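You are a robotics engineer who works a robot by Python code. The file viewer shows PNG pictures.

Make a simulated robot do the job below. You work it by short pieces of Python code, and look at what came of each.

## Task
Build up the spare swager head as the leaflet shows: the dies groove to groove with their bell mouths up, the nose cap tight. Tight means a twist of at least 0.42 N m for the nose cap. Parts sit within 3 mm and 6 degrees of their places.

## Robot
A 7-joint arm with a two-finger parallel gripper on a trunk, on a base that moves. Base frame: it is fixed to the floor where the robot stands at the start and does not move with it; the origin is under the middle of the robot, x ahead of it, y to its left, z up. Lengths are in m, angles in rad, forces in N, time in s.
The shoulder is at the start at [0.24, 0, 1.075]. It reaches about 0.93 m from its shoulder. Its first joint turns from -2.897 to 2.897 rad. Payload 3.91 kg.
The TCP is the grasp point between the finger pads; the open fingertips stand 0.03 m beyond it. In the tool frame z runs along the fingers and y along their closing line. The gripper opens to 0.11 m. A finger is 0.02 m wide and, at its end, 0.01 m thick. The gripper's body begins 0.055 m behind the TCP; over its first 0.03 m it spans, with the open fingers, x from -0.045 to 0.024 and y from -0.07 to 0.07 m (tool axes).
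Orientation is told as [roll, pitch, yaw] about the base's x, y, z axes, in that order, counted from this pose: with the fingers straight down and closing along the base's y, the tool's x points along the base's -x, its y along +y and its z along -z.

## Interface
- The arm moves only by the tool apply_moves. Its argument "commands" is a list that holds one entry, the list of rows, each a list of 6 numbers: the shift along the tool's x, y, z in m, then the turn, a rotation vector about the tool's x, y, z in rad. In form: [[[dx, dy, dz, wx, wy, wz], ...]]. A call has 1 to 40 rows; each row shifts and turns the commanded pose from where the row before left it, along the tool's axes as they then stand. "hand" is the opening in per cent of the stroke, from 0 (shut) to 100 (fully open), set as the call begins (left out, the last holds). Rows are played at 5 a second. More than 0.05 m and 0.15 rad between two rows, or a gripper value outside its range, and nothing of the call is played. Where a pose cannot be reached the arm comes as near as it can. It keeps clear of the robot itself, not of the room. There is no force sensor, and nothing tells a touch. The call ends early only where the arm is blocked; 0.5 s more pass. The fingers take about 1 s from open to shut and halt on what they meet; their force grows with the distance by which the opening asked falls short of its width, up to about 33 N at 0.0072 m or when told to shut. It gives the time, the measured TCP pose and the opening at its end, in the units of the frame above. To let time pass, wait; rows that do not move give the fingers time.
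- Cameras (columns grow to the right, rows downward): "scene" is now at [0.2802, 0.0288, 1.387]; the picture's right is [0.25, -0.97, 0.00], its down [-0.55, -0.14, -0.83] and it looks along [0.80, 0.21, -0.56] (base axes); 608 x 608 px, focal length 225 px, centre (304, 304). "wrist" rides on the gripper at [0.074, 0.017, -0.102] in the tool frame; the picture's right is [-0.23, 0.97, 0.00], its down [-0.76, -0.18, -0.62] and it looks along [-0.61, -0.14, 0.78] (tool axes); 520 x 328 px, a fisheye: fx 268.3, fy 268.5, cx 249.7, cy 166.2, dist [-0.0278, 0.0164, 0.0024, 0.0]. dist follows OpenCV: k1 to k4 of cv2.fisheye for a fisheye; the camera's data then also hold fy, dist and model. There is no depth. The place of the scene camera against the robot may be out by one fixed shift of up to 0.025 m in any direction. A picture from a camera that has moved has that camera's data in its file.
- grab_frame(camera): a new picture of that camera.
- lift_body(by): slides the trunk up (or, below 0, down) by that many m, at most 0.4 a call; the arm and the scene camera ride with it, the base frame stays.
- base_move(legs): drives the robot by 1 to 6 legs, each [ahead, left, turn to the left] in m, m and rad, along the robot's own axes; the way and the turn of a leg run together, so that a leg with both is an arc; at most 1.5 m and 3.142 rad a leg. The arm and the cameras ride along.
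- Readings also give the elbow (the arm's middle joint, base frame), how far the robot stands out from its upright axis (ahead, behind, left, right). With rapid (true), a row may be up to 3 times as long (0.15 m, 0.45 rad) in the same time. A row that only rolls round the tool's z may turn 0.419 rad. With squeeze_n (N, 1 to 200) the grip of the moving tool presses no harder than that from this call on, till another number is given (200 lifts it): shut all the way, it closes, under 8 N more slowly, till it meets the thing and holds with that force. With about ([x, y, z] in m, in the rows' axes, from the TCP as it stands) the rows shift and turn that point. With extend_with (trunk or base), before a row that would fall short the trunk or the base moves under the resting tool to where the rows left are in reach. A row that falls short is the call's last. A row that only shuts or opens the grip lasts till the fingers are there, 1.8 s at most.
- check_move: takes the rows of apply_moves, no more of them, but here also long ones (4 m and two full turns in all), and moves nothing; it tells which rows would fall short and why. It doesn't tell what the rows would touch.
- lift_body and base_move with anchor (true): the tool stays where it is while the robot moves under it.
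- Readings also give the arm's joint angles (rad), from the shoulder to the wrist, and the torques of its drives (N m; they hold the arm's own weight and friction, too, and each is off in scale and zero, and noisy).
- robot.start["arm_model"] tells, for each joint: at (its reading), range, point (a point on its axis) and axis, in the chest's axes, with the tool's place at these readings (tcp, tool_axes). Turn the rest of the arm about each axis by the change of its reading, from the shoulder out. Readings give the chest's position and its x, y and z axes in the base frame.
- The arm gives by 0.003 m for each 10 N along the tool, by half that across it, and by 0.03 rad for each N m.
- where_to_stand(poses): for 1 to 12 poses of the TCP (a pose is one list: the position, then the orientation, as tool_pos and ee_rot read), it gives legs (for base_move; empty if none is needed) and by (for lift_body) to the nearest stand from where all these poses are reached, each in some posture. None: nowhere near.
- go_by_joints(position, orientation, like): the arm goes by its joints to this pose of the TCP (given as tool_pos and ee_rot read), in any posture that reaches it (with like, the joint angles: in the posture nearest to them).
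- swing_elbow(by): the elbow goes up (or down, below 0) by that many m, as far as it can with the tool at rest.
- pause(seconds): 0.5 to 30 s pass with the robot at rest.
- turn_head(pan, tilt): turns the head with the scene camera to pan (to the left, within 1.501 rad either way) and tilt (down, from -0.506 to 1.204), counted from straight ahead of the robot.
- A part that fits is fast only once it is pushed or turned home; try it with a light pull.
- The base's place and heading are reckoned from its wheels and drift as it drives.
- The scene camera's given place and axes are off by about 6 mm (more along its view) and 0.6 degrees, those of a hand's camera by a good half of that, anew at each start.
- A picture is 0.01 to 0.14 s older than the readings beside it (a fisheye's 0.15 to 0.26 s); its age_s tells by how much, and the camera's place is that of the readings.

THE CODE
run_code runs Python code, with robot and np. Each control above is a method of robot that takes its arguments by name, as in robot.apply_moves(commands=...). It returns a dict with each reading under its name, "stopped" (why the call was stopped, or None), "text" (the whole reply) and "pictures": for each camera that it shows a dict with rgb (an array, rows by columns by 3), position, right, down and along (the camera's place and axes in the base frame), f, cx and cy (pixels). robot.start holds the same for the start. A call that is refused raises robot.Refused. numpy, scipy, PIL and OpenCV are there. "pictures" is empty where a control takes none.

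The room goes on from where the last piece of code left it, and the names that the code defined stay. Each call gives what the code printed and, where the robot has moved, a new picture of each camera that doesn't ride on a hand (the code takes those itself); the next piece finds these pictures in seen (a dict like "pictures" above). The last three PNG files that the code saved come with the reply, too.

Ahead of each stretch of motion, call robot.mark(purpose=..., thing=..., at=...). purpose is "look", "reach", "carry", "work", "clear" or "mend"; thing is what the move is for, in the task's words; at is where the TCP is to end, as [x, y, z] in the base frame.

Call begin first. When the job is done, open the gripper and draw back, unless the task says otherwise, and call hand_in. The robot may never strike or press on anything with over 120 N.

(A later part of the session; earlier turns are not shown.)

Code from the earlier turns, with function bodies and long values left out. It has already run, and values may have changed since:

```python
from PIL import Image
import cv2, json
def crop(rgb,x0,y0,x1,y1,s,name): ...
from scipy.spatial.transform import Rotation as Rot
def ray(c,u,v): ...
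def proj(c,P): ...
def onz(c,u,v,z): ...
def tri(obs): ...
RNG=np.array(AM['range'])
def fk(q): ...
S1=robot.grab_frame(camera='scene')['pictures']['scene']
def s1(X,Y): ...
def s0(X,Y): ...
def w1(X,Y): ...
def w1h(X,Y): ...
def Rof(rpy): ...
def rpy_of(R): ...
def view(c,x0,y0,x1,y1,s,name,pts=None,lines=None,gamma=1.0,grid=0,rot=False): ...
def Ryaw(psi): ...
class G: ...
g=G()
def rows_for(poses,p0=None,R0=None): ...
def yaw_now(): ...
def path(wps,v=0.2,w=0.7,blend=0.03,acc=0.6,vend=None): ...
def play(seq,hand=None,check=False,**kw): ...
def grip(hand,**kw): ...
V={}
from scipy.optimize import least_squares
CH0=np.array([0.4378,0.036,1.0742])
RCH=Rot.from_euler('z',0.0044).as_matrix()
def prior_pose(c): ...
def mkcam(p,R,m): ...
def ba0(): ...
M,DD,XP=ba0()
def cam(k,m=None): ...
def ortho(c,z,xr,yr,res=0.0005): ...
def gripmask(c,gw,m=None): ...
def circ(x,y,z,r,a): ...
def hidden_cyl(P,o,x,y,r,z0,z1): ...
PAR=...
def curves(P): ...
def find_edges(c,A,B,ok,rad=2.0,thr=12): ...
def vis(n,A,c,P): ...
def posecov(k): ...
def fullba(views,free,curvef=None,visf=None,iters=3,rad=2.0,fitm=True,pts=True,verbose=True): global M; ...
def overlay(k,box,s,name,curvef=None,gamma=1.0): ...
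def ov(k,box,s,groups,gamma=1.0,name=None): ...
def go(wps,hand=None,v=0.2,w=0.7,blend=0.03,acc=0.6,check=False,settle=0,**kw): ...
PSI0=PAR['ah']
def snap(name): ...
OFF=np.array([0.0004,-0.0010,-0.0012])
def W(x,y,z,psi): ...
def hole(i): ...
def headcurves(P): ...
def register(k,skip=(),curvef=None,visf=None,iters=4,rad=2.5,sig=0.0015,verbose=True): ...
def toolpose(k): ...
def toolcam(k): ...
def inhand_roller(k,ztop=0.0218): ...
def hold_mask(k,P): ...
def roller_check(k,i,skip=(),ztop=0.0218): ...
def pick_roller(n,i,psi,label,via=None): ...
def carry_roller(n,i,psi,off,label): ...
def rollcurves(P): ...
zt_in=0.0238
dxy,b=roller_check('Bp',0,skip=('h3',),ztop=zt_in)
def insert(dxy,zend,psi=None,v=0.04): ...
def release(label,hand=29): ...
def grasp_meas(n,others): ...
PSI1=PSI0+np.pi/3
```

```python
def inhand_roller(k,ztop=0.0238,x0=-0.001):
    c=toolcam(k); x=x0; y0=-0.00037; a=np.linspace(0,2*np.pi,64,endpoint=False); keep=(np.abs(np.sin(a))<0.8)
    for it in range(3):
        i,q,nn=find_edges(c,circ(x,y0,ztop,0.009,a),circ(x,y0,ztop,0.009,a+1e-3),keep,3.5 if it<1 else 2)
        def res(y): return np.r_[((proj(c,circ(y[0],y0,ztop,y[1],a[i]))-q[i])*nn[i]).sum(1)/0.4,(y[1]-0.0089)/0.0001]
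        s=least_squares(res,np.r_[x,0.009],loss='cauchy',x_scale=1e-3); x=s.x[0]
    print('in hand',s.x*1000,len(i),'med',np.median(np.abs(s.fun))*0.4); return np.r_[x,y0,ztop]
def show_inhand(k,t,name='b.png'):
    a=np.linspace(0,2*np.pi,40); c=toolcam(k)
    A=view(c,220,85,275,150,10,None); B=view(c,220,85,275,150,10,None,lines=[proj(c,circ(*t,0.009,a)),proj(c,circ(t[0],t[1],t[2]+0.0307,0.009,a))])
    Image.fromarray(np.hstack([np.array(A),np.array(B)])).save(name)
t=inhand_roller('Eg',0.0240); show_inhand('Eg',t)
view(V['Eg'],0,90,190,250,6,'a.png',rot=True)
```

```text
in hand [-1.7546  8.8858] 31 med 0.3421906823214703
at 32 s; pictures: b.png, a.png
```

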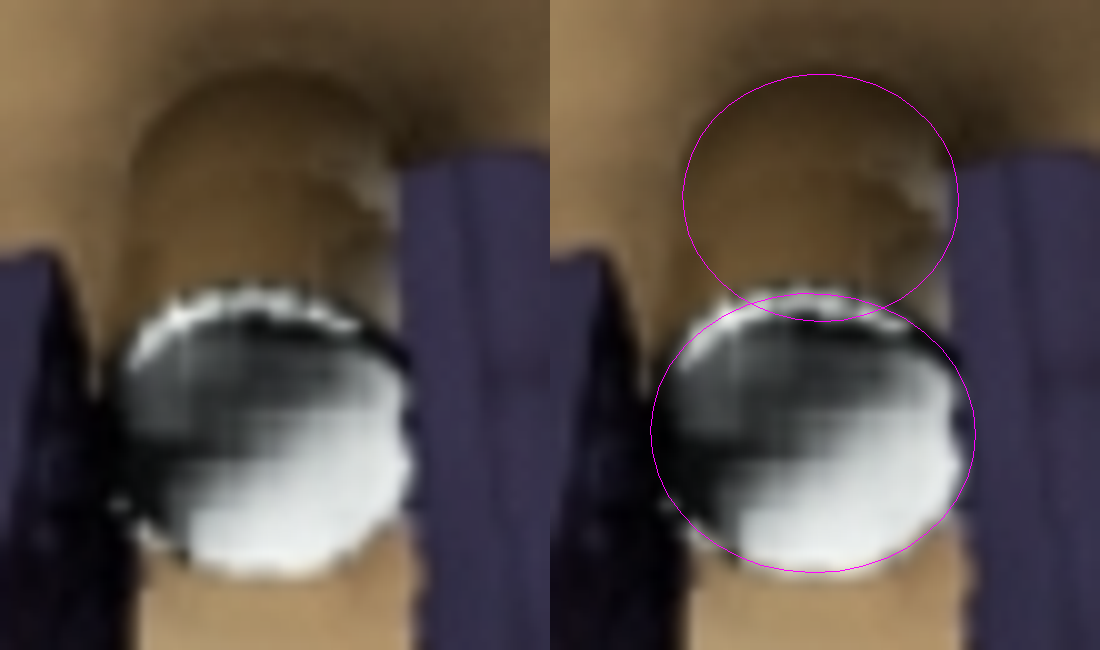

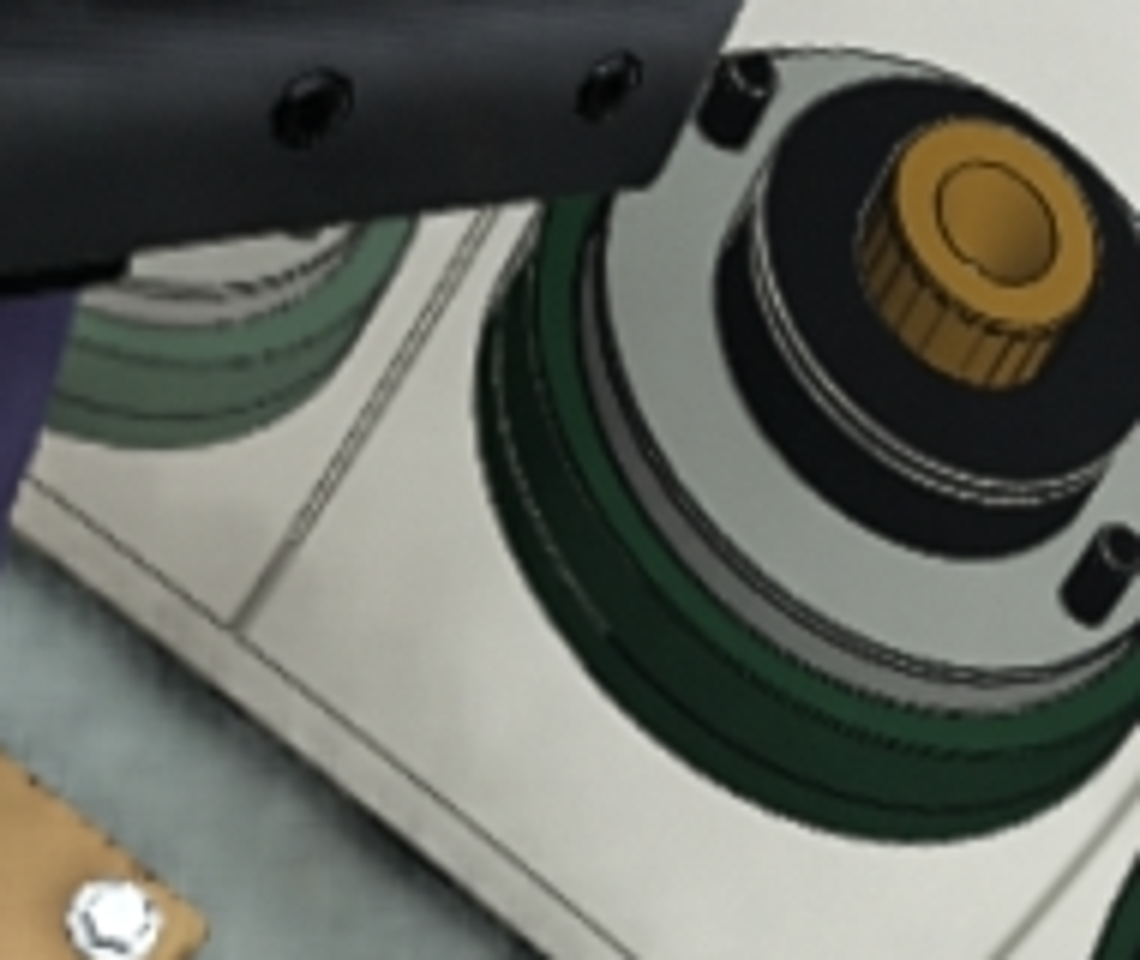

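```python
zt_in=0.0240; t=np.array([-0.0016,-0.00037,zt_in]); off=-(Ryaw(PSI1)@t)[:2]
c=carry_roller('E',4,PSI1,off,'third roller')
dxy,b=roller_check('Ep',4,skip=('h3','h0'),ztop=zt_in)
overlay('Ep',(0,0,520,328),2,'w.png',curvef=headcurves)
```

```text
t 34.8 n 14 pos [0.8417, -0.1895, 0.8871] err mm [-1.8 -4.1 -0.1] rot err [-0.005  0.003 -0.004] grip 0.0178 stopped None
   q [1.759, 1.614, -1.531, 2.232, 1.627, -1.581, -0.534] tq [-3.15, 10.24, 6.82, 1.31, 0.78, 1.5, 0.02] chest [0.4378, 0.0364, 1.0702] elbow [0.5052, -0.3209, 1.0867]
in hand [-3.2083  8.9209] 10 med 0.3490145904286885
{'ro': (32, 0.13), 'ri': (12, 0.4)}
d [ 0.2658 -1.8337 -1.3864 -0.0117  0.0314 -0.0452]
tool-cmd mm [-1.6881 -6.2635  0.1968] roller bottom [ 0.8437 -0.1894  0.8327] hole - roller mm [1.415  4.1515]
at 35 s; pictures: scene, a.png, w.png
```

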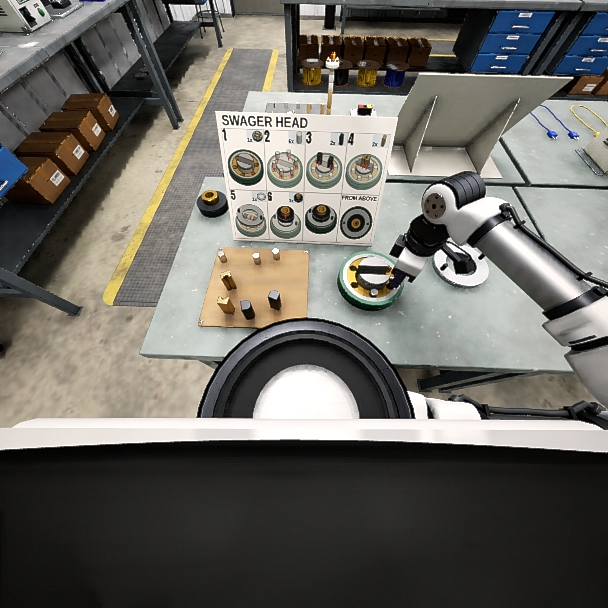

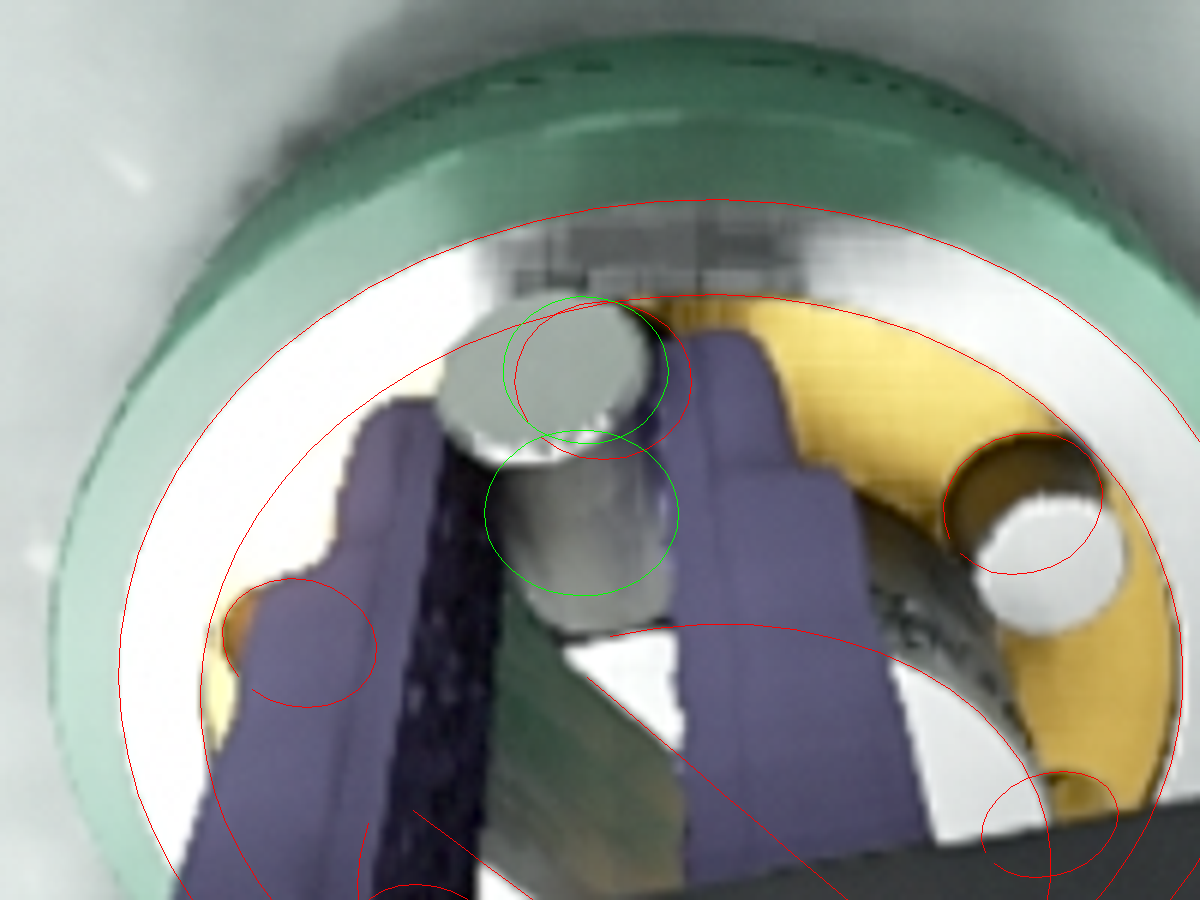

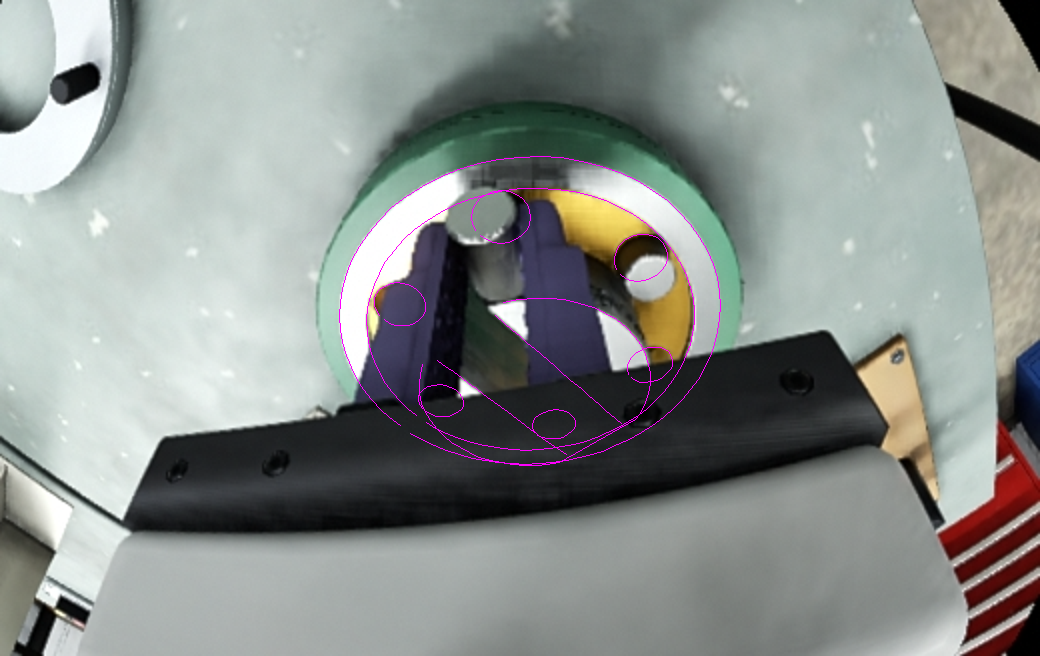

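```python
c=toolcam('Ep')
def cyl(ctr,al,L=0.0307,r=0.009):
    d=np.array([-np.sin(al),0,np.cos(al)]); e1=np.array([np.cos(al),0,np.sin(al)]); e2=np.array([0,1.,0]); a=np.linspace(0,2*np.pi,48)[:,None]
    ring=r*(np.cos(a)*e1+np.sin(a)*e2); return ctr+ring, ctr+d*L+ring
view(c,210,80,280,165,12,'b.png',gamma=0.8)
# replay of the commanded rows of that carry
gp,gs=g.p.copy(),g.psi; g.p=V['Eg']['cp'].copy(); h=hole(4)+off
for q in path([(g.p[0],g.p[1],0.925,g.psi),W(*h,0.925,PSI1),W(*h,0.886,PSI1)],blend=0.022): print(q[:3],'r',round(np.hypot(q[0]-PAR['hx'],q[1]-PAR['hy']),4),'bottom over spindle',round(q[2]-0.0012-0.0547-PAR['zs'],4))
g.p=gp
```

```text
[0.9427 0.0731 0.8701] r 0.2242 bottom over spindle -0.0452
[0.9427 0.0731 0.902 ] r 0.2242 bottom over spindle -0.0134
[0.9345 0.0516 0.9251] r 0.2013 bottom over spindle 0.0098
[0.921  0.0164 0.9253] r 0.1637 bottom over spindle 0.01
[ 0.9075 -0.0187  0.9254] r 0.1261 bottom over spindle 0.0101
[ 0.894  -0.0539  0.9256] r 0.0886 bottom over spindle 0.0103
[ 0.8805 -0.0891  0.9258] r 0.0514 bottom over spindle 0.0104
[ 0.867  -0.1243  0.9259] r 0.0168 bottom over spindle 0.0106
[ 0.8535 -0.1595  0.9261] r 0.0276 bottom over spindle 0.0108
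[ 0.8438 -0.1846  0.9139] r 0.0532 bottom over spindle -0.0014
[ 0.8435 -0.1854  0.8942] r 0.054 bottom over spindle -0.0211
[ 0.8435 -0.1854  0.8872] r 0.054 bottom over spindle -0.0281
at 35 s; pictures: b.png
```

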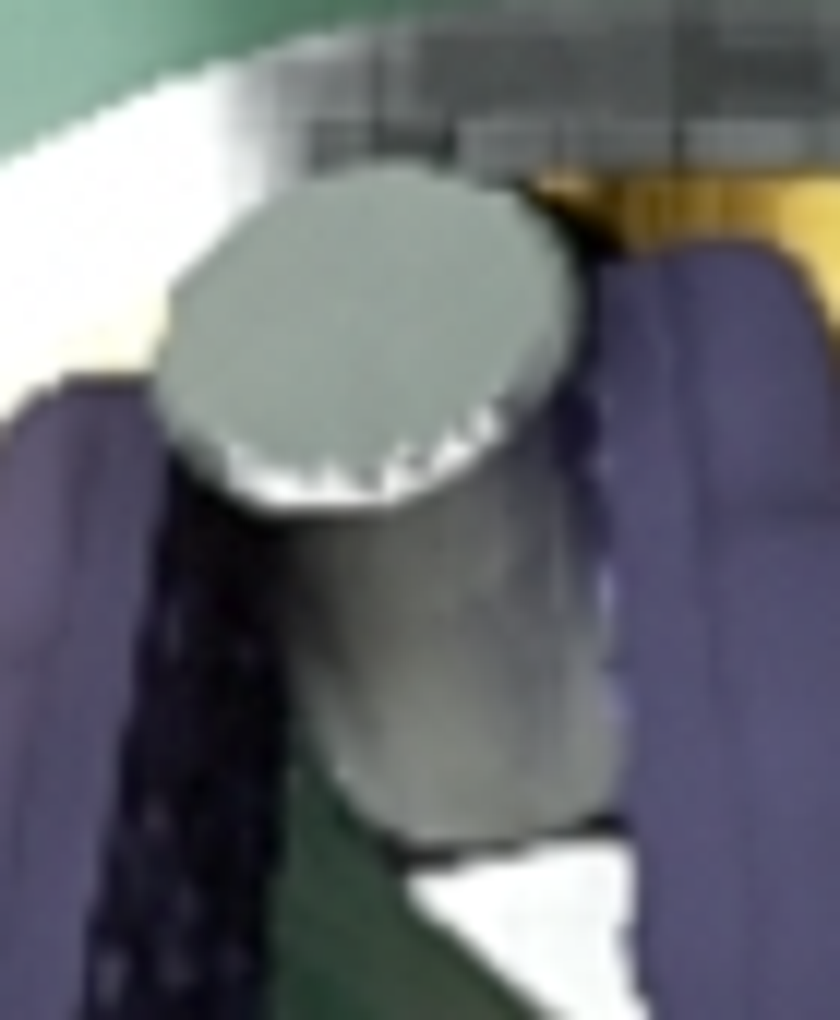

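```python
c=toolcam('Ep')
face=np.array([(390,158),(480,175),(555,225),(580,300),(545,385),(490,445),(400,500),(300,512),(220,485),(165,420),(158,350),(200,260),(280,190)])/12+[210,80]
far=np.array([(345,790),(400,838),(480,845),(560,828),(610,780)])/12+[210,80]
def res(x):
    A,B=cyl(np.array([x[0],-0.00037,x[1]]),x[2])
    def dist(C,pts):
        C=np.vstack([np.linspace(C[i],C[i+1],8) for i in range(len(C)-1)]); u=proj(c,C); return np.array([np.min(np.linalg.norm(u-q,axis=1)) for q in pts])
    return np.r_[dist(A,face),dist(B,far)]
for a0 in (0.9,1.3,1.6):
    s=least_squares(res,[0.014,0.02,a0],x_scale=[1e-3,1e-3,0.05],diff_step=1e-3); print(s.x,np.degrees(s.x[2]),s.cost)
A,B=cyl(np.array([s.x[0],-0.00037,s.x[1]]),s.x[2]); print(B.mean(0))
view(c,210,80,280,165,12,'b.png',gamma=0.8,lines=[proj(c,A),proj(c,B)])
crop(seen['scene']['rgb'],330,225,430,315,10,'a.png')
```

```text
[0.0132 0.0207 1.1049] 63.306499073910665 6.047798601797627
[0.0132 0.0207 1.1043] 63.270990726710274 6.048503034658891
[0.0171 0.0114 1.465 ] 83.93831060783732 123.40242601207908
[-0.0134 -0.0004  0.0148]
at 35 s; pictures: b.png, a.png
```

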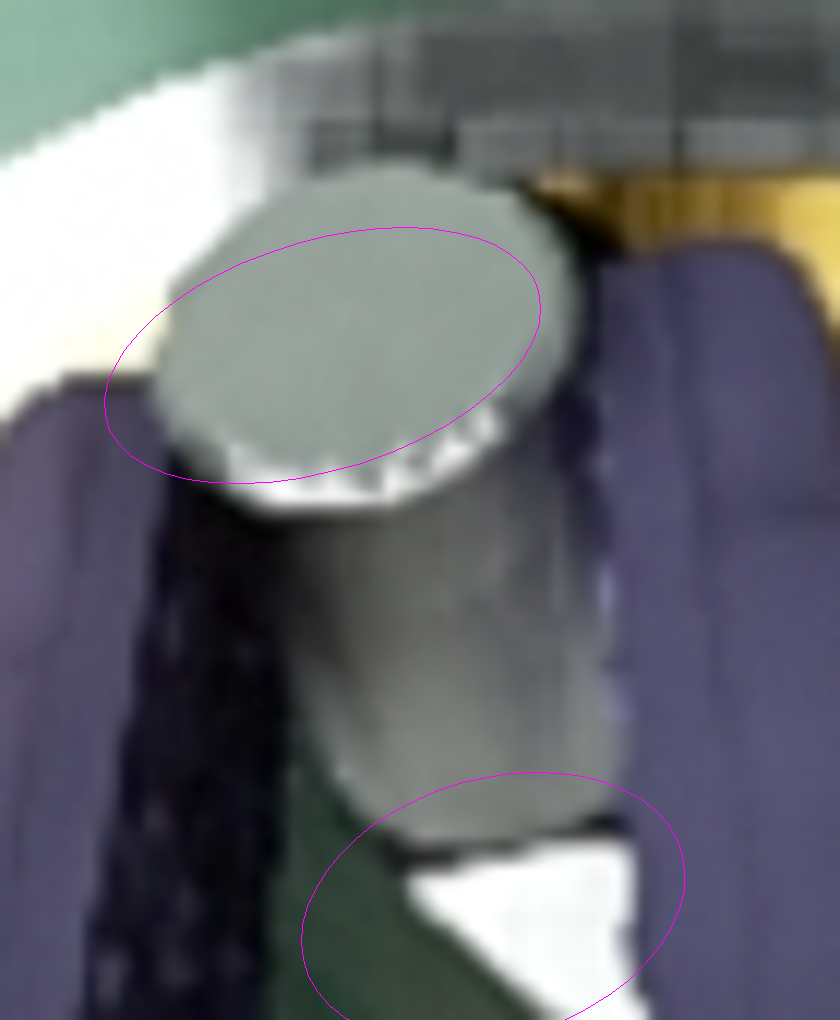

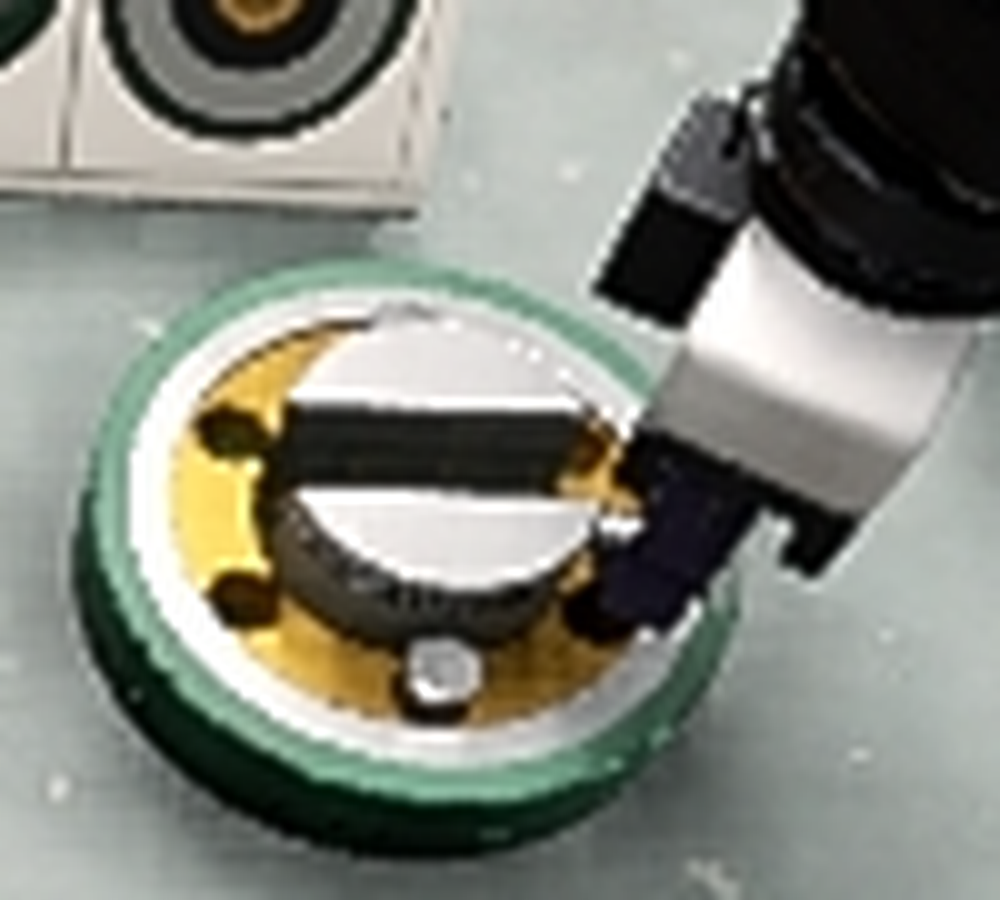

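```python
s=least_squares(res,[0.014,0.02,1.1],x_scale=[1e-3,1e-3,0.05],diff_step=1e-3); XR=s.x.copy()
A,B=cyl(np.array([XR[0],-0.00037,XR[1]]),XR[2]); print(XR,B[:-1].mean(0))
view(c,210,80,280,165,12,'b.png',gamma=0.8,lines=[proj(c,A),proj(c,B)])
def Rpt(psi,th): return Ryaw(psi)@Rot.from_rotvec([0,th,0]).as_matrix()
def ik_follow(poses,q=None):
    q=np.array(g.last['joint angles']) if q is None else q.copy(); out=[]
    for p,R in poses:
        for it in range(30):
            def err(q):
                pf,Rf,_=fk(q); return np.r_[p-(RCH@pf+CH0),0.3*Rot.from_matrix(R@(RCH@Rf).T).as_rotvec()]
            e=err(q)
            if np.abs(e).max()<1e-4: break
            J=np.array([(e-err(q+1e-5*np.eye(7)[i]))/1e-5 for i in range(7)]).T
            q=q+J.T@np.linalg.solve(J@J.T+1e-5*np.eye(6),e)
        out.append(q.copy())
    return np.array(out)
PSI2=PSI0+2*np.pi/3; bt=B[:-1].mean(0); BP=np.array([PAR['hx']-0.0265,PAR['hy'],PAR['zs']])
for psi in (PSI1+0.5,PSI2,PSI2+0.5):
    R=Rpt(psi,XR[2]); p=BP+[0,0,0.02]-R@bt; p0=g.p+[-0.004,-0.007,0.045]
    poses=[(g.p+[-0.004,-0.007,0],g.R),(p0,g.R)]+[(p0+(p-p0)*u,Rpt(g.psi+(psi-g.psi)*u,XR[2]*u)) for u in np.linspace(0,1,15)[1:]]+[(p-[0,0,0.02],R)]
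    Q=ik_follow(poses); print(round(psi,2),p,Q[-1],(fk(Q[-1])[2]@RCH.T+CH0)[[3,5]].round(3).tolist()); print(robot.check_move(commands=[rows_for(poses)])['text'])
```

```text
[0.0132 0.0206 1.1043] [-0.0142 -0.0004  0.0344]
1.52 [ 0.8473 -0.1157  0.9076] [ 0.9425  1.8988 -2.0473  2.3767  1.3299 -2.1055 -0.127 ] [[0.768, -0.224, 1.175], [0.857, 0.067, 0.98]]
every row is in reach
2.07 [ 0.8345 -0.1187  0.9076] [ 1.0907  1.9448 -2.1443  2.6896  0.7535 -2.0044 -0.4252] [[0.723, -0.252, 1.188], [0.748, 0.042, 0.98]]
would fall short: row 13, 14, 15, 16 (row 13: joint 4 at its end (1 is at the shoulder); short by 0.006 m and 0.105 rad; the last pose is in reach with the trunk moved by -0.3 m; with extend_with the robot looks for a place from which the rows are in reach)
2.57 [ 0.8258 -0.1271  0.9076] [ 1.5943  1.9128 -2.2501  2.8448 -0.0235 -1.5726 -0.9837] [[0.559, -0.311, 1.174], [0.672, -0.027, 0.98]]
would fall short: row 11, 12, 13, 14, 15, 16, 17 (row 11: joint 4 at its end (1 is at the shoulder); short by 0.005 m and 0.122 rad; the last pose is in reach with the trunk moved by -0.35 m; with extend_with the robot looks for a place from which the rows are in reach)
at 35 s; pictures: scene, b.png
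```

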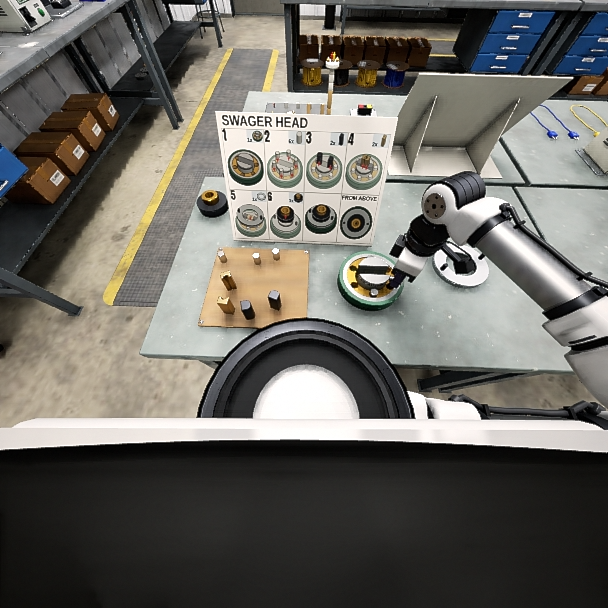

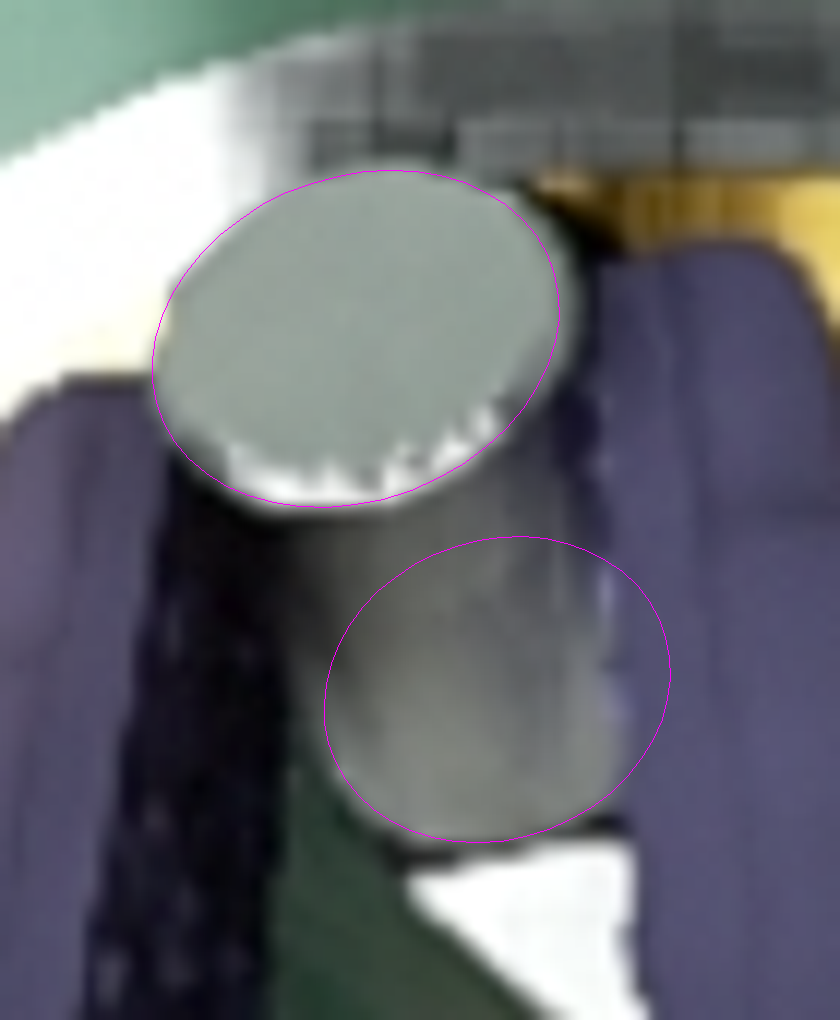

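```python
for sx in(-1,1):
  for psi in (1.5,1.7,1.9,PSI2,2.3):
    th=1.03; BP=np.array([PAR['hx']+sx*0.0265,PAR['hy'],PAR['zs']])
    R=Rpt(psi,th); p=BP+[0,0,0.02]-R@bt; p0=g.p+[-0.004,-0.007,0.045]
    poses=[(g.p+[-0.004,-0.007,0],g.R),(p0,g.R)]+[(p0+(p-p0)*u,Rpt(g.psi+(psi-g.psi)*u,th*u)) for u in np.linspace(0,1,15)[1:]]+[(p-[0,0,0.02],R),(p-0.035*R[:,2],R)]
    Q=ik_follow(poses); print(sx,round(psi,2),Q[-2].round(2),'margin',np.minimum(Q-RNG[:,0],RNG[:,1]-Q).min(0).round(2),robot.check_move(commands=[rows_for(poses)])['text'][:90])
```

```text
-1 1.5 [ 1.    1.91 -1.99  2.38  1.34 -2.06 -0.16] margin [ 1.09  0.22  0.57  0.17  1.14 -0.12  2.45] every row is in reach
-1 1.7 [ 1.04  1.92 -2.01  2.5   1.18 -2.03 -0.26] margin [ 1.09  0.2   0.56  0.04  1.14 -0.09  2.45] every row is in reach
-1 1.9 [ 1.1   1.94 -2.04  2.61  0.98 -1.98 -0.38] margin [ 1.09  0.19  0.53 -0.09  1.14 -0.06  2.42] would fall short: row 15, 16, 18 (row 15: joint 4 at its end (1 is at the shoulder); short
-1 2.07 [ 1.17  1.95 -2.06  2.69  0.78 -1.93 -0.5 ] margin [ 1.09  0.18  0.5  -0.2   1.14 -0.01  2.36] would fall short: row 13, 14, 15, 16, 18 (row 13: joint 4 at its end (1 is at the shoulder
-1 2.3 [ 1.35  1.95 -2.11  2.79  0.46 -1.8  -0.73] margin [ 1.09  0.17  0.46 -0.32  1.14  0.13  2.22] would fall short: row 12, 13, 14, 15, 16, 17 (row 12: joint 4 at its end (1 is at the shou
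1 1.5 [ 0.93  1.9  -1.99  2.22  1.32 -2.04 -0.28] margin [ 1.09  0.23  0.57  0.32  1.14 -0.1   2.45] every row is in reach
1 1.7 [ 0.98  1.92 -2.    2.34  1.16 -1.99 -0.37] margin [ 1.09  0.21  0.56  0.2   1.14 -0.05  2.45] every row is in reach
1 1.9 [ 1.05  1.93 -2.01  2.46  0.98 -1.93 -0.48] margin [ 1.09  0.19  0.55  0.06  1.14 -0.    2.41] every row is in reach
1 2.07 [ 1.12  1.94 -2.03  2.55  0.81 -1.87 -0.59] margin [ 1.09  0.18  0.54 -0.04  1.14  0.06  2.34] would fall short: row 18 (row 18: joint 4 at its end (1 is at the shoulder); short by 0.03
1 2.3 [ 1.28  1.94 -2.04  2.65  0.55 -1.73 -0.78] margin [ 1.09  0.18  0.52 -0.17  1.14  0.21  2.19] would fall short: row 14, 15, 16, 18 (row 14: joint 4 at its end (1 is at the shoulder); s
at 35 s; pictures: scene
```

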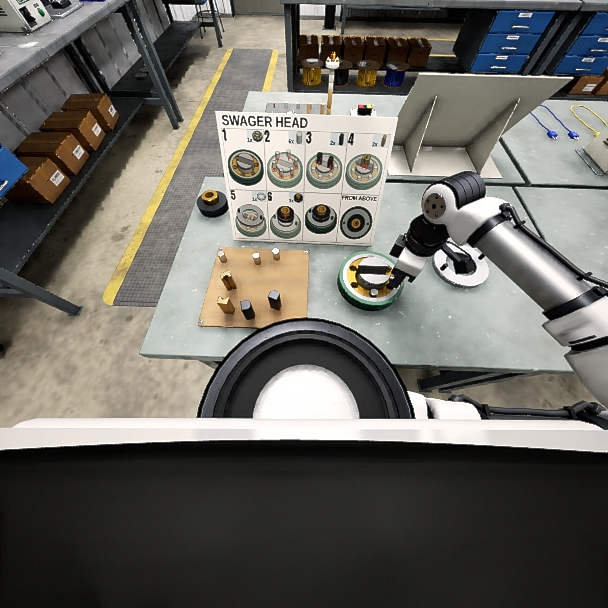

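```python
g.th=0.0
def path(wps,v=0.2,w=0.7,blend=0.03,acc=0.6):
    P=np.array([np.r_[g.p,g.psi,g.th]]+[np.r_[np.array(q,float),0.0][:5] for q in wps])
    sc=np.array([1,1,1,v/w,v/w]); Q=P*sc; pts=[Q[0]]; corner=[]
    for i in range(1,len(Q)-1):
        a=Q[i-1]-Q[i]; b=Q[i+1]-Q[i]; la=np.linalg.norm(a); lb=np.linalg.norm(b)
        if la<1e-9 or lb<1e-9: continue
        d=min(blend,la*0.5,lb*0.5); A=Q[i]+a/la*d; B=Q[i]+b/lb*d
        turn=np.arccos(np.clip(-a@b/la/lb,-1,1))
        for j,t in enumerate(np.linspace(0,1,13)):
            pts.append((1-t)**2*A+2*t*(1-t)*Q[i]+t*t*B)
            if 3<=j<=9: corner.append((len(pts)-1,max(0.02,np.sqrt(0.3*d/max(turn,1e-3)))))
    pts.append(Q[-1]); pts=np.array(pts)
    s=np.r_[0,np.cumsum(np.linalg.norm(np.diff(pts,axis=0),axis=1))]; L=s[-1]
    if L<1e-7: return [P[-1]]
    ss=np.linspace(0,L,800); vv=np.minimum(v,np.minimum(np.sqrt(2*acc*ss+1e-5),np.sqrt(2*acc*0.6*(L-ss)+1e-5)))
    for j,vc in corner: vv=np.minimum(vv,np.sqrt(vc**2+2*acc*0.7*np.abs(ss-s[j])))
    tt=np.r_[0,np.cumsum(np.diff(ss)/(0.5*(vv[1:]+vv[:-1])))]
    n=max(1,int(np.ceil(tt[-1]/0.2))); si=np.interp(np.linspace(0,tt[-1],n+1)[1:],tt,ss)
    return [np.array([np.interp(x,s,pts[:,k]) for k in range(5)])/sc for x in si]
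def play(seq,hand=None,check=False,**kw):
    seq=[q if len(q)==5 else np.r_[q,g.th] for q in seq]
    poses=[(q[:3].copy(),Rpt(q[3],q[4])) for q in seq]; rows=rows_for(poses)
    if check: return robot.check_move(commands=[rows])['text']
    if hand is not None: kw['hand']=float(hand)
    r=robot.apply_moves(commands=[rows],**kw)
    g.p,g.R=poses[-1]; g.psi=seq[-1][3]; g.th=seq[-1][4]; g.last=r
    e=np.array(r['tool_pos'])-g.p; er=Rot.from_matrix(Rof(r['ee_rot'])@g.R.T).as_rotvec()
    g.log.append((g.p.copy(),g.psi,r))
    print('t',r['time_s'],'n',len(rows),'pos',r['tool_pos'],'err mm',np.round(e*1000,1),'rot err',np.round(er,3),'grip',r['grip_width'],'stopped',r['stopped'])
    print('   q',r['joint angles'],'tq',r['joint torques'],'chest',r['chest position'],'trunk',r['trunk travel left (down, up)'])
    return r
robot.mark(purpose="mend",thing="third roller",at=[0.895,-0.115,0.905])
BP=np.array([PAR['hx']+0.0265,PAR['hy']-0.0007,PAR['zs']]); PSM=1.8; THM=1.05
pm=BP+[0,0,0.016]-Rpt(PSM,THM)@bt-OFF; a0=g.p+[-0.0045,-0.008,0.0]
wp=[(*a0,g.psi,0),(*(a0+[0,0,0.05]),g.psi,0),(pm[0],pm[1],0.935,PSM-0.1,THM-0.15),(*pm,PSM,THM)]
print(go(wp,check=True,blend=0.012,v=0.15,w=0.6))
for q in path(wp,blend=0.012,v=0.15,w=0.6):
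    A,B=cyl(np.array([XR[0],-0.00037,XR[1]]),XR[2]); Z=np.vstack([A,B])@Rpt(q[3],q[4]).T+q[:3]
    print(q.round(3),'min r',np.hypot(Z[:,0]-PAR['hx'],Z[:,1]-PAR['hy']).min().round(4),'low over spindle',(Z[:,2].min()-PAR['zs']).round(4))
```

```text
every row is in reach
[ 0.84  -0.192  0.888  1.018  0.   ] min r 0.043 low over spindle -0.0142
[ 0.839 -0.193  0.895  1.018  0.   ] min r 0.045 low over spindle -0.0066
[ 0.839 -0.193  0.916  1.018  0.   ] min r 0.045 low over spindle 0.0146
[ 0.839 -0.193  0.932  1.021  0.004] min r 0.0447 low over spindle 0.0296
[ 0.841 -0.191  0.937  1.039  0.028] min r 0.0429 low over spindle 0.0348
[ 0.844 -0.186  0.937  1.086  0.089] min r 0.0382 low over spindle 0.0344
[ 0.85  -0.179  0.937  1.152  0.176] min r 0.0316 low over spindle 0.0338
[ 0.855 -0.171  0.937  1.218  0.264] min r 0.0252 low over spindle 0.0335
[ 0.86  -0.164  0.936  1.284  0.351] min r 0.0188 low over spindle 0.0336
[ 0.866 -0.156  0.936  1.35   0.438] min r 0.0126 low over spindle 0.034
[ 0.871 -0.149  0.936  1.416  0.525] min r 0.0068 low over spindle 0.0347
[ 0.876 -0.142  0.936  1.482  0.613] min r 0.0023 low over spindle 0.0357
[ 0.881 -0.134  0.935  1.548  0.7  ] min r 0.0016 low over spindle 0.0371
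[ 0.887 -0.127  0.935  1.614  0.787] min r 0.0058 low over spindle 0.0387
[ 0.891 -0.121  0.935  1.674  0.865] min r 0.0118 low over spindle 0.0404
[ 0.893 -0.118  0.932  1.708  0.913] min r 0.0146 low over spindle 0.0385
[ 0.893 -0.118  0.921  1.748  0.972] min r 0.0157 low over spindle 0.0294
[ 0.893 -0.118  0.91   1.786  1.03 ] min r 0.0167 low over spindle 0.02
[ 0.893 -0.118  0.906  1.8    1.05 ] min r 0.0171 low over spindle 0.0167
at 35 s; pictures: scene
```

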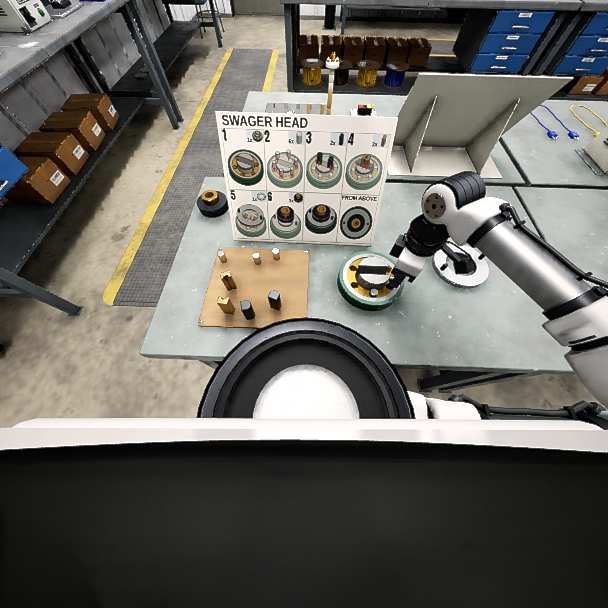

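```python
a0=g.p+[-0.005,-0.009,0.0]; gp=g.p.copy(); g.p=a0.copy()
seq=path([(*(a0+[0,0,0.045]),g.psi,0),(pm[0],pm[1],0.930,PSM-0.1,THM-0.15),(*pm,PSM,THM)],blend=0.012,v=0.15,w=0.6); g.p=gp
seq=[np.r_[(gp+a0)/2,g.psi,0],np.r_[a0,g.psi,0]]+seq+[seq[-1]]*2
r=play(seq)
c=snap('Em'); overlay('Em',(0,0,520,328),2,'w.png',curvef=headcurves)
A,B=cyl(np.array([XR[0],-0.00037,XR[1]]),XR[2]); cc=toolcam('Em')
view(cc,210,80,280,165,12,'b.png',gamma=0.8,lines=[proj(cc,A),proj(cc,B)])
```

```text
t 39.2 n 21 pos [0.8936, -0.1183, 0.9064] err mm [ 0.1 -0.7  0.4] rot err [ 0.001 -0.002 -0.004] grip 0.0179 stopped None
   q [1.016, 1.955, -1.979, 2.409, 1.098, -1.977, -0.435] tq [0.0, 12.35, 5.54, -0.82, -0.52, -1.06, 0.09] chest [0.4391, 0.0363, 1.076] trunk [-0.59, 0.093]
at 39 s; pictures: scene, w.png, b.png
```

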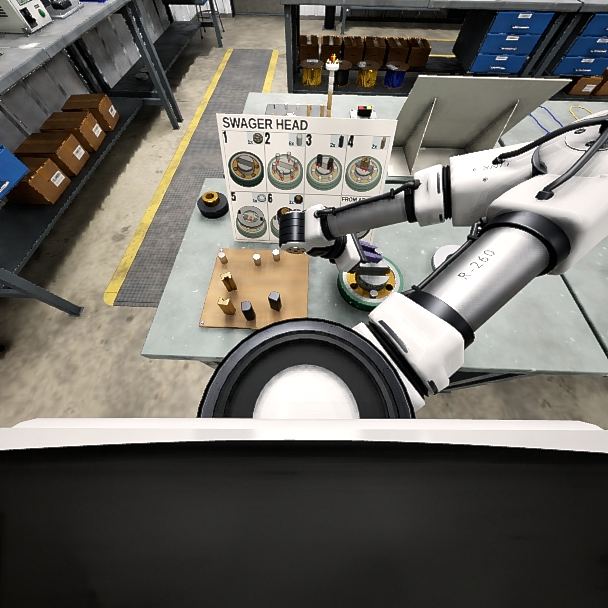

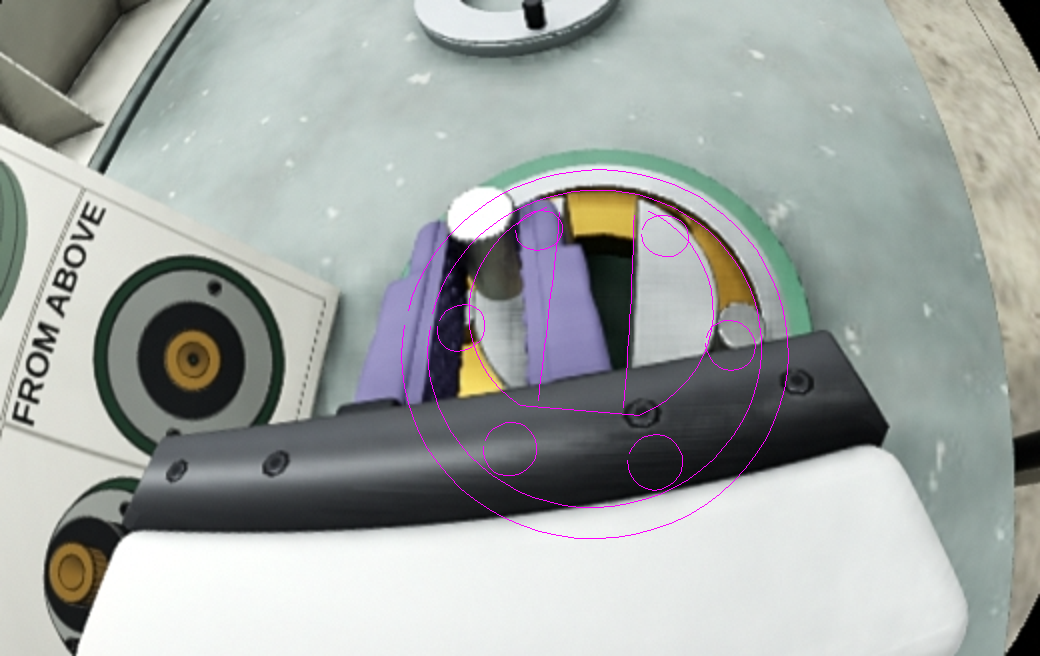

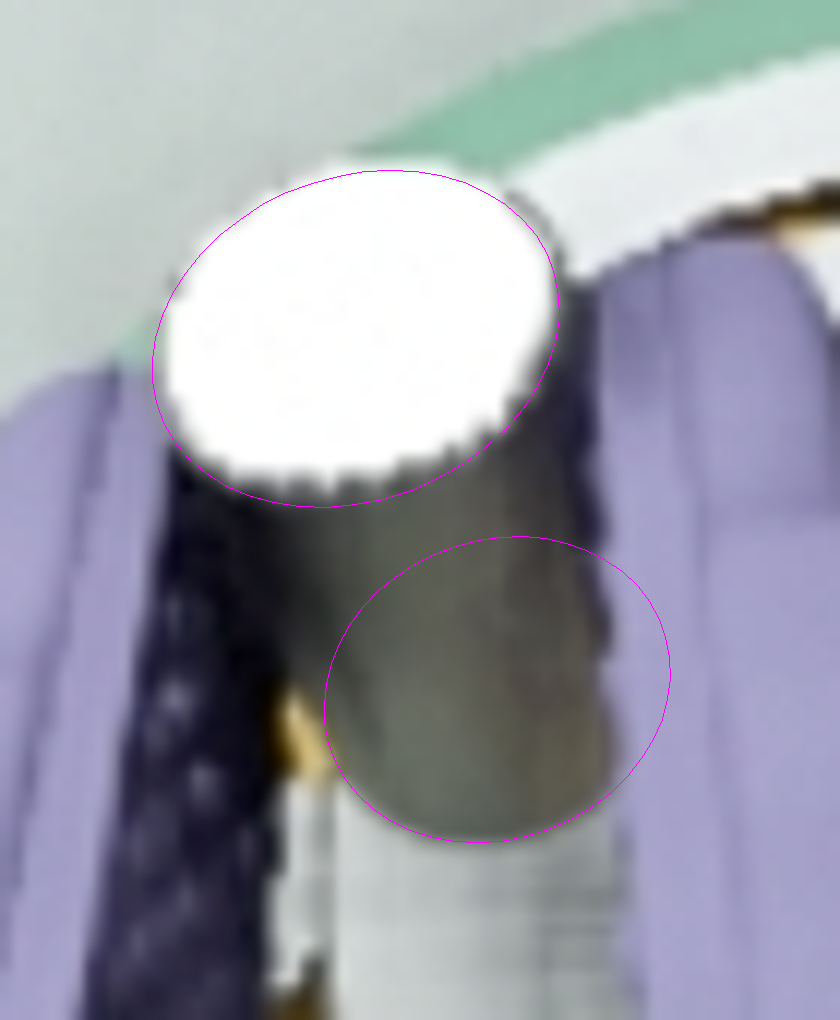

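```python
hold_mask('Em',np.vstack([A,B]))
p,R=register('Em',skip=('h0','h3'),rad=5,sig=0.003,iters=5); print((p-g.p)*1000)
print('bottom',p+R@bt,'target',BP,'axis',R@np.array([-np.sin(XR[2]),0,np.cos(XR[2])]))
overlay('Em',(190,60,420,220),5,'w.png',curvef=headcurves)
Sn=robot.grab_frame(camera='scene')['pictures']['scene']
def shift(a,b,box,s=8):
    x0,y0,x1,y1=box; f=lambda im:cv2.resize(im[y0-4:y1+4,x0-4:x1+4].astype(np.float32),None,fx=s,fy=s,interpolation=cv2.INTER_CUBIC)
    A_=f(a)[4*s:-4*s,4*s:-4*s]; B_=f(b); m=cv2.matchTemplate(B_,A_,cv2.TM_CCOEFF_NORMED); _,mx,_,loc=cv2.minMaxLoc(m); return (np.array(loc)/s-4).round(2).tolist(),round(mx,3)
for n,box in dict(headL=(337,283,362,305),headR=(385,272,404,290),trayTR=(296,246,314,262),trayBL=(195,318,215,332),cap=(196,190,228,220),leaf=(228,200,270,240),bk2=(266,290,283,312)).items(): print(n,shift(S1['rgb'],Sn['rgb'],box))
```

```text
{'ro': (24, 0.14), 'sp': (14, 0.27), 'sl-1': (13, 0.39)}
d [1.4647 2.9632 0.2114 0.3925 0.3262 0.1534]
[ 1.3936  1.7128 -0.1107]
bottom [ 0.9004 -0.138   0.8765] target [ 0.8994 -0.1407  0.8594] axis [-0.0105  0.0541 -0.9985]
headL ([-0.12, 0.5], 0.94)
headR ([-0.25, 0.25], 0.944)
trayTR ([0.0, 3.25], 0.677)
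trayBL ([0.12, 0.12], 0.909)
cap ([0.12, 0.38], 0.98)
leaf ([0.0, 0.38], 0.95)
bk2 ([0.0, 0.25], 0.988)
at 39 s; pictures: w.png
```

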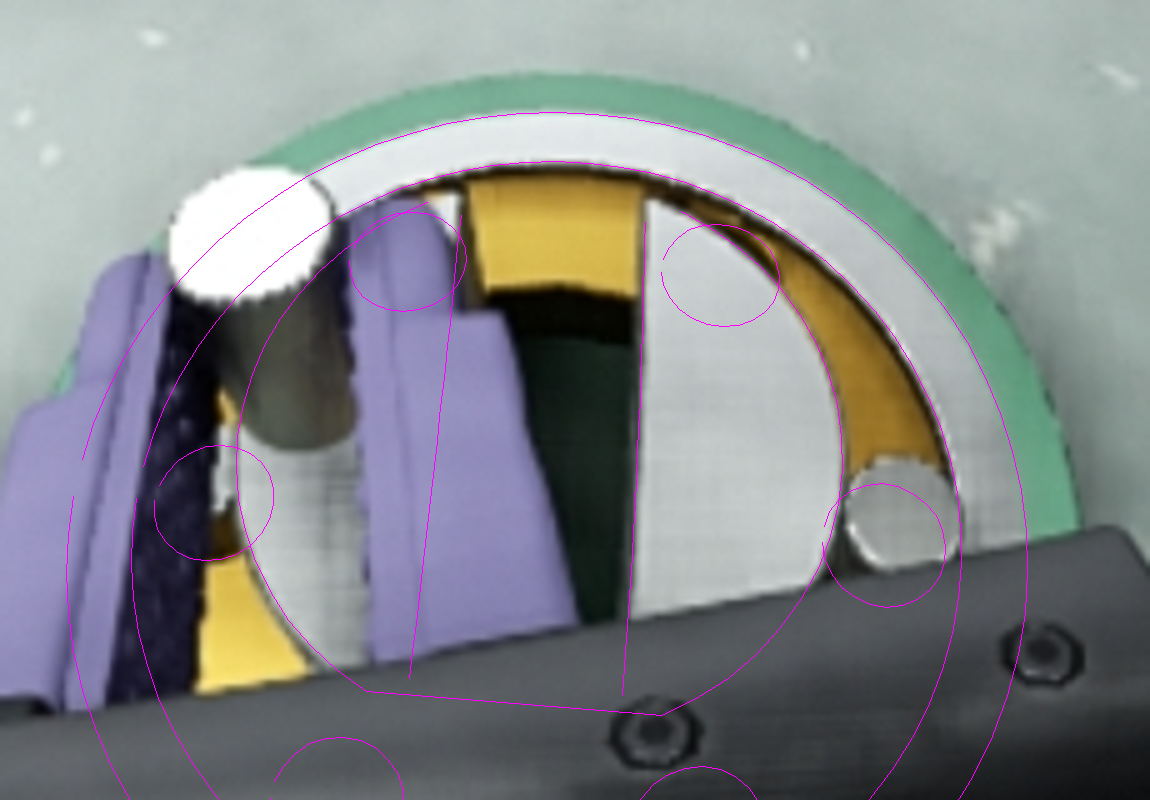

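```python
q=g.p+[-0.0012,-0.002,-0.0178]
r=go([(*q,PSM,THM)],v=0.03,settle=2)
c=snap('Em2'); hold_mask('Em2',np.vstack([A,B])); DD['Em2']=DD['Em'].copy()
p,R=register('Em2',skip=('h0','h3'),rad=4,sig=0.003,iters=5); print((p-g.p)*1000,'bottom',p+R@bt)
cc=toolcam('Em2'); view(cc,210,80,280,165,12,'b.png',gamma=0.8,lines=[proj(cc,A),proj(cc,B)])
crop(robot.grab_frame(camera='scene')['pictures']['scene']['rgb'],330,215,420,305,10,'a.png')
```

```text
t 40.5 n 6 pos [0.893, -0.1198, 0.8921] err mm [ 0.7 -0.2  3.9] rot err [-0.014 -0.01  -0.001] grip 0.0179 stopped None
   q [0.988, 1.943, -2.032, 2.403, 1.072, -1.977, -0.4] tq [-0.16, 8.97, 3.85, 0.17, 0.58, 1.01, 0.03] chest [0.4378, 0.0351, 1.0741] trunk [-0.59, 0.093]
{'ro': (25, 0.1), 'sp': (16, 0.17), 'sl-1': (14, 0.41)}
d [0.7531 2.4337 0.0527 0.1804 0.3272 0.111 ]
[1.4713 2.7433 3.8806] bottom [ 0.8996 -0.1394  0.8631]
at 41 s; pictures: scene, b.png, a.png
```

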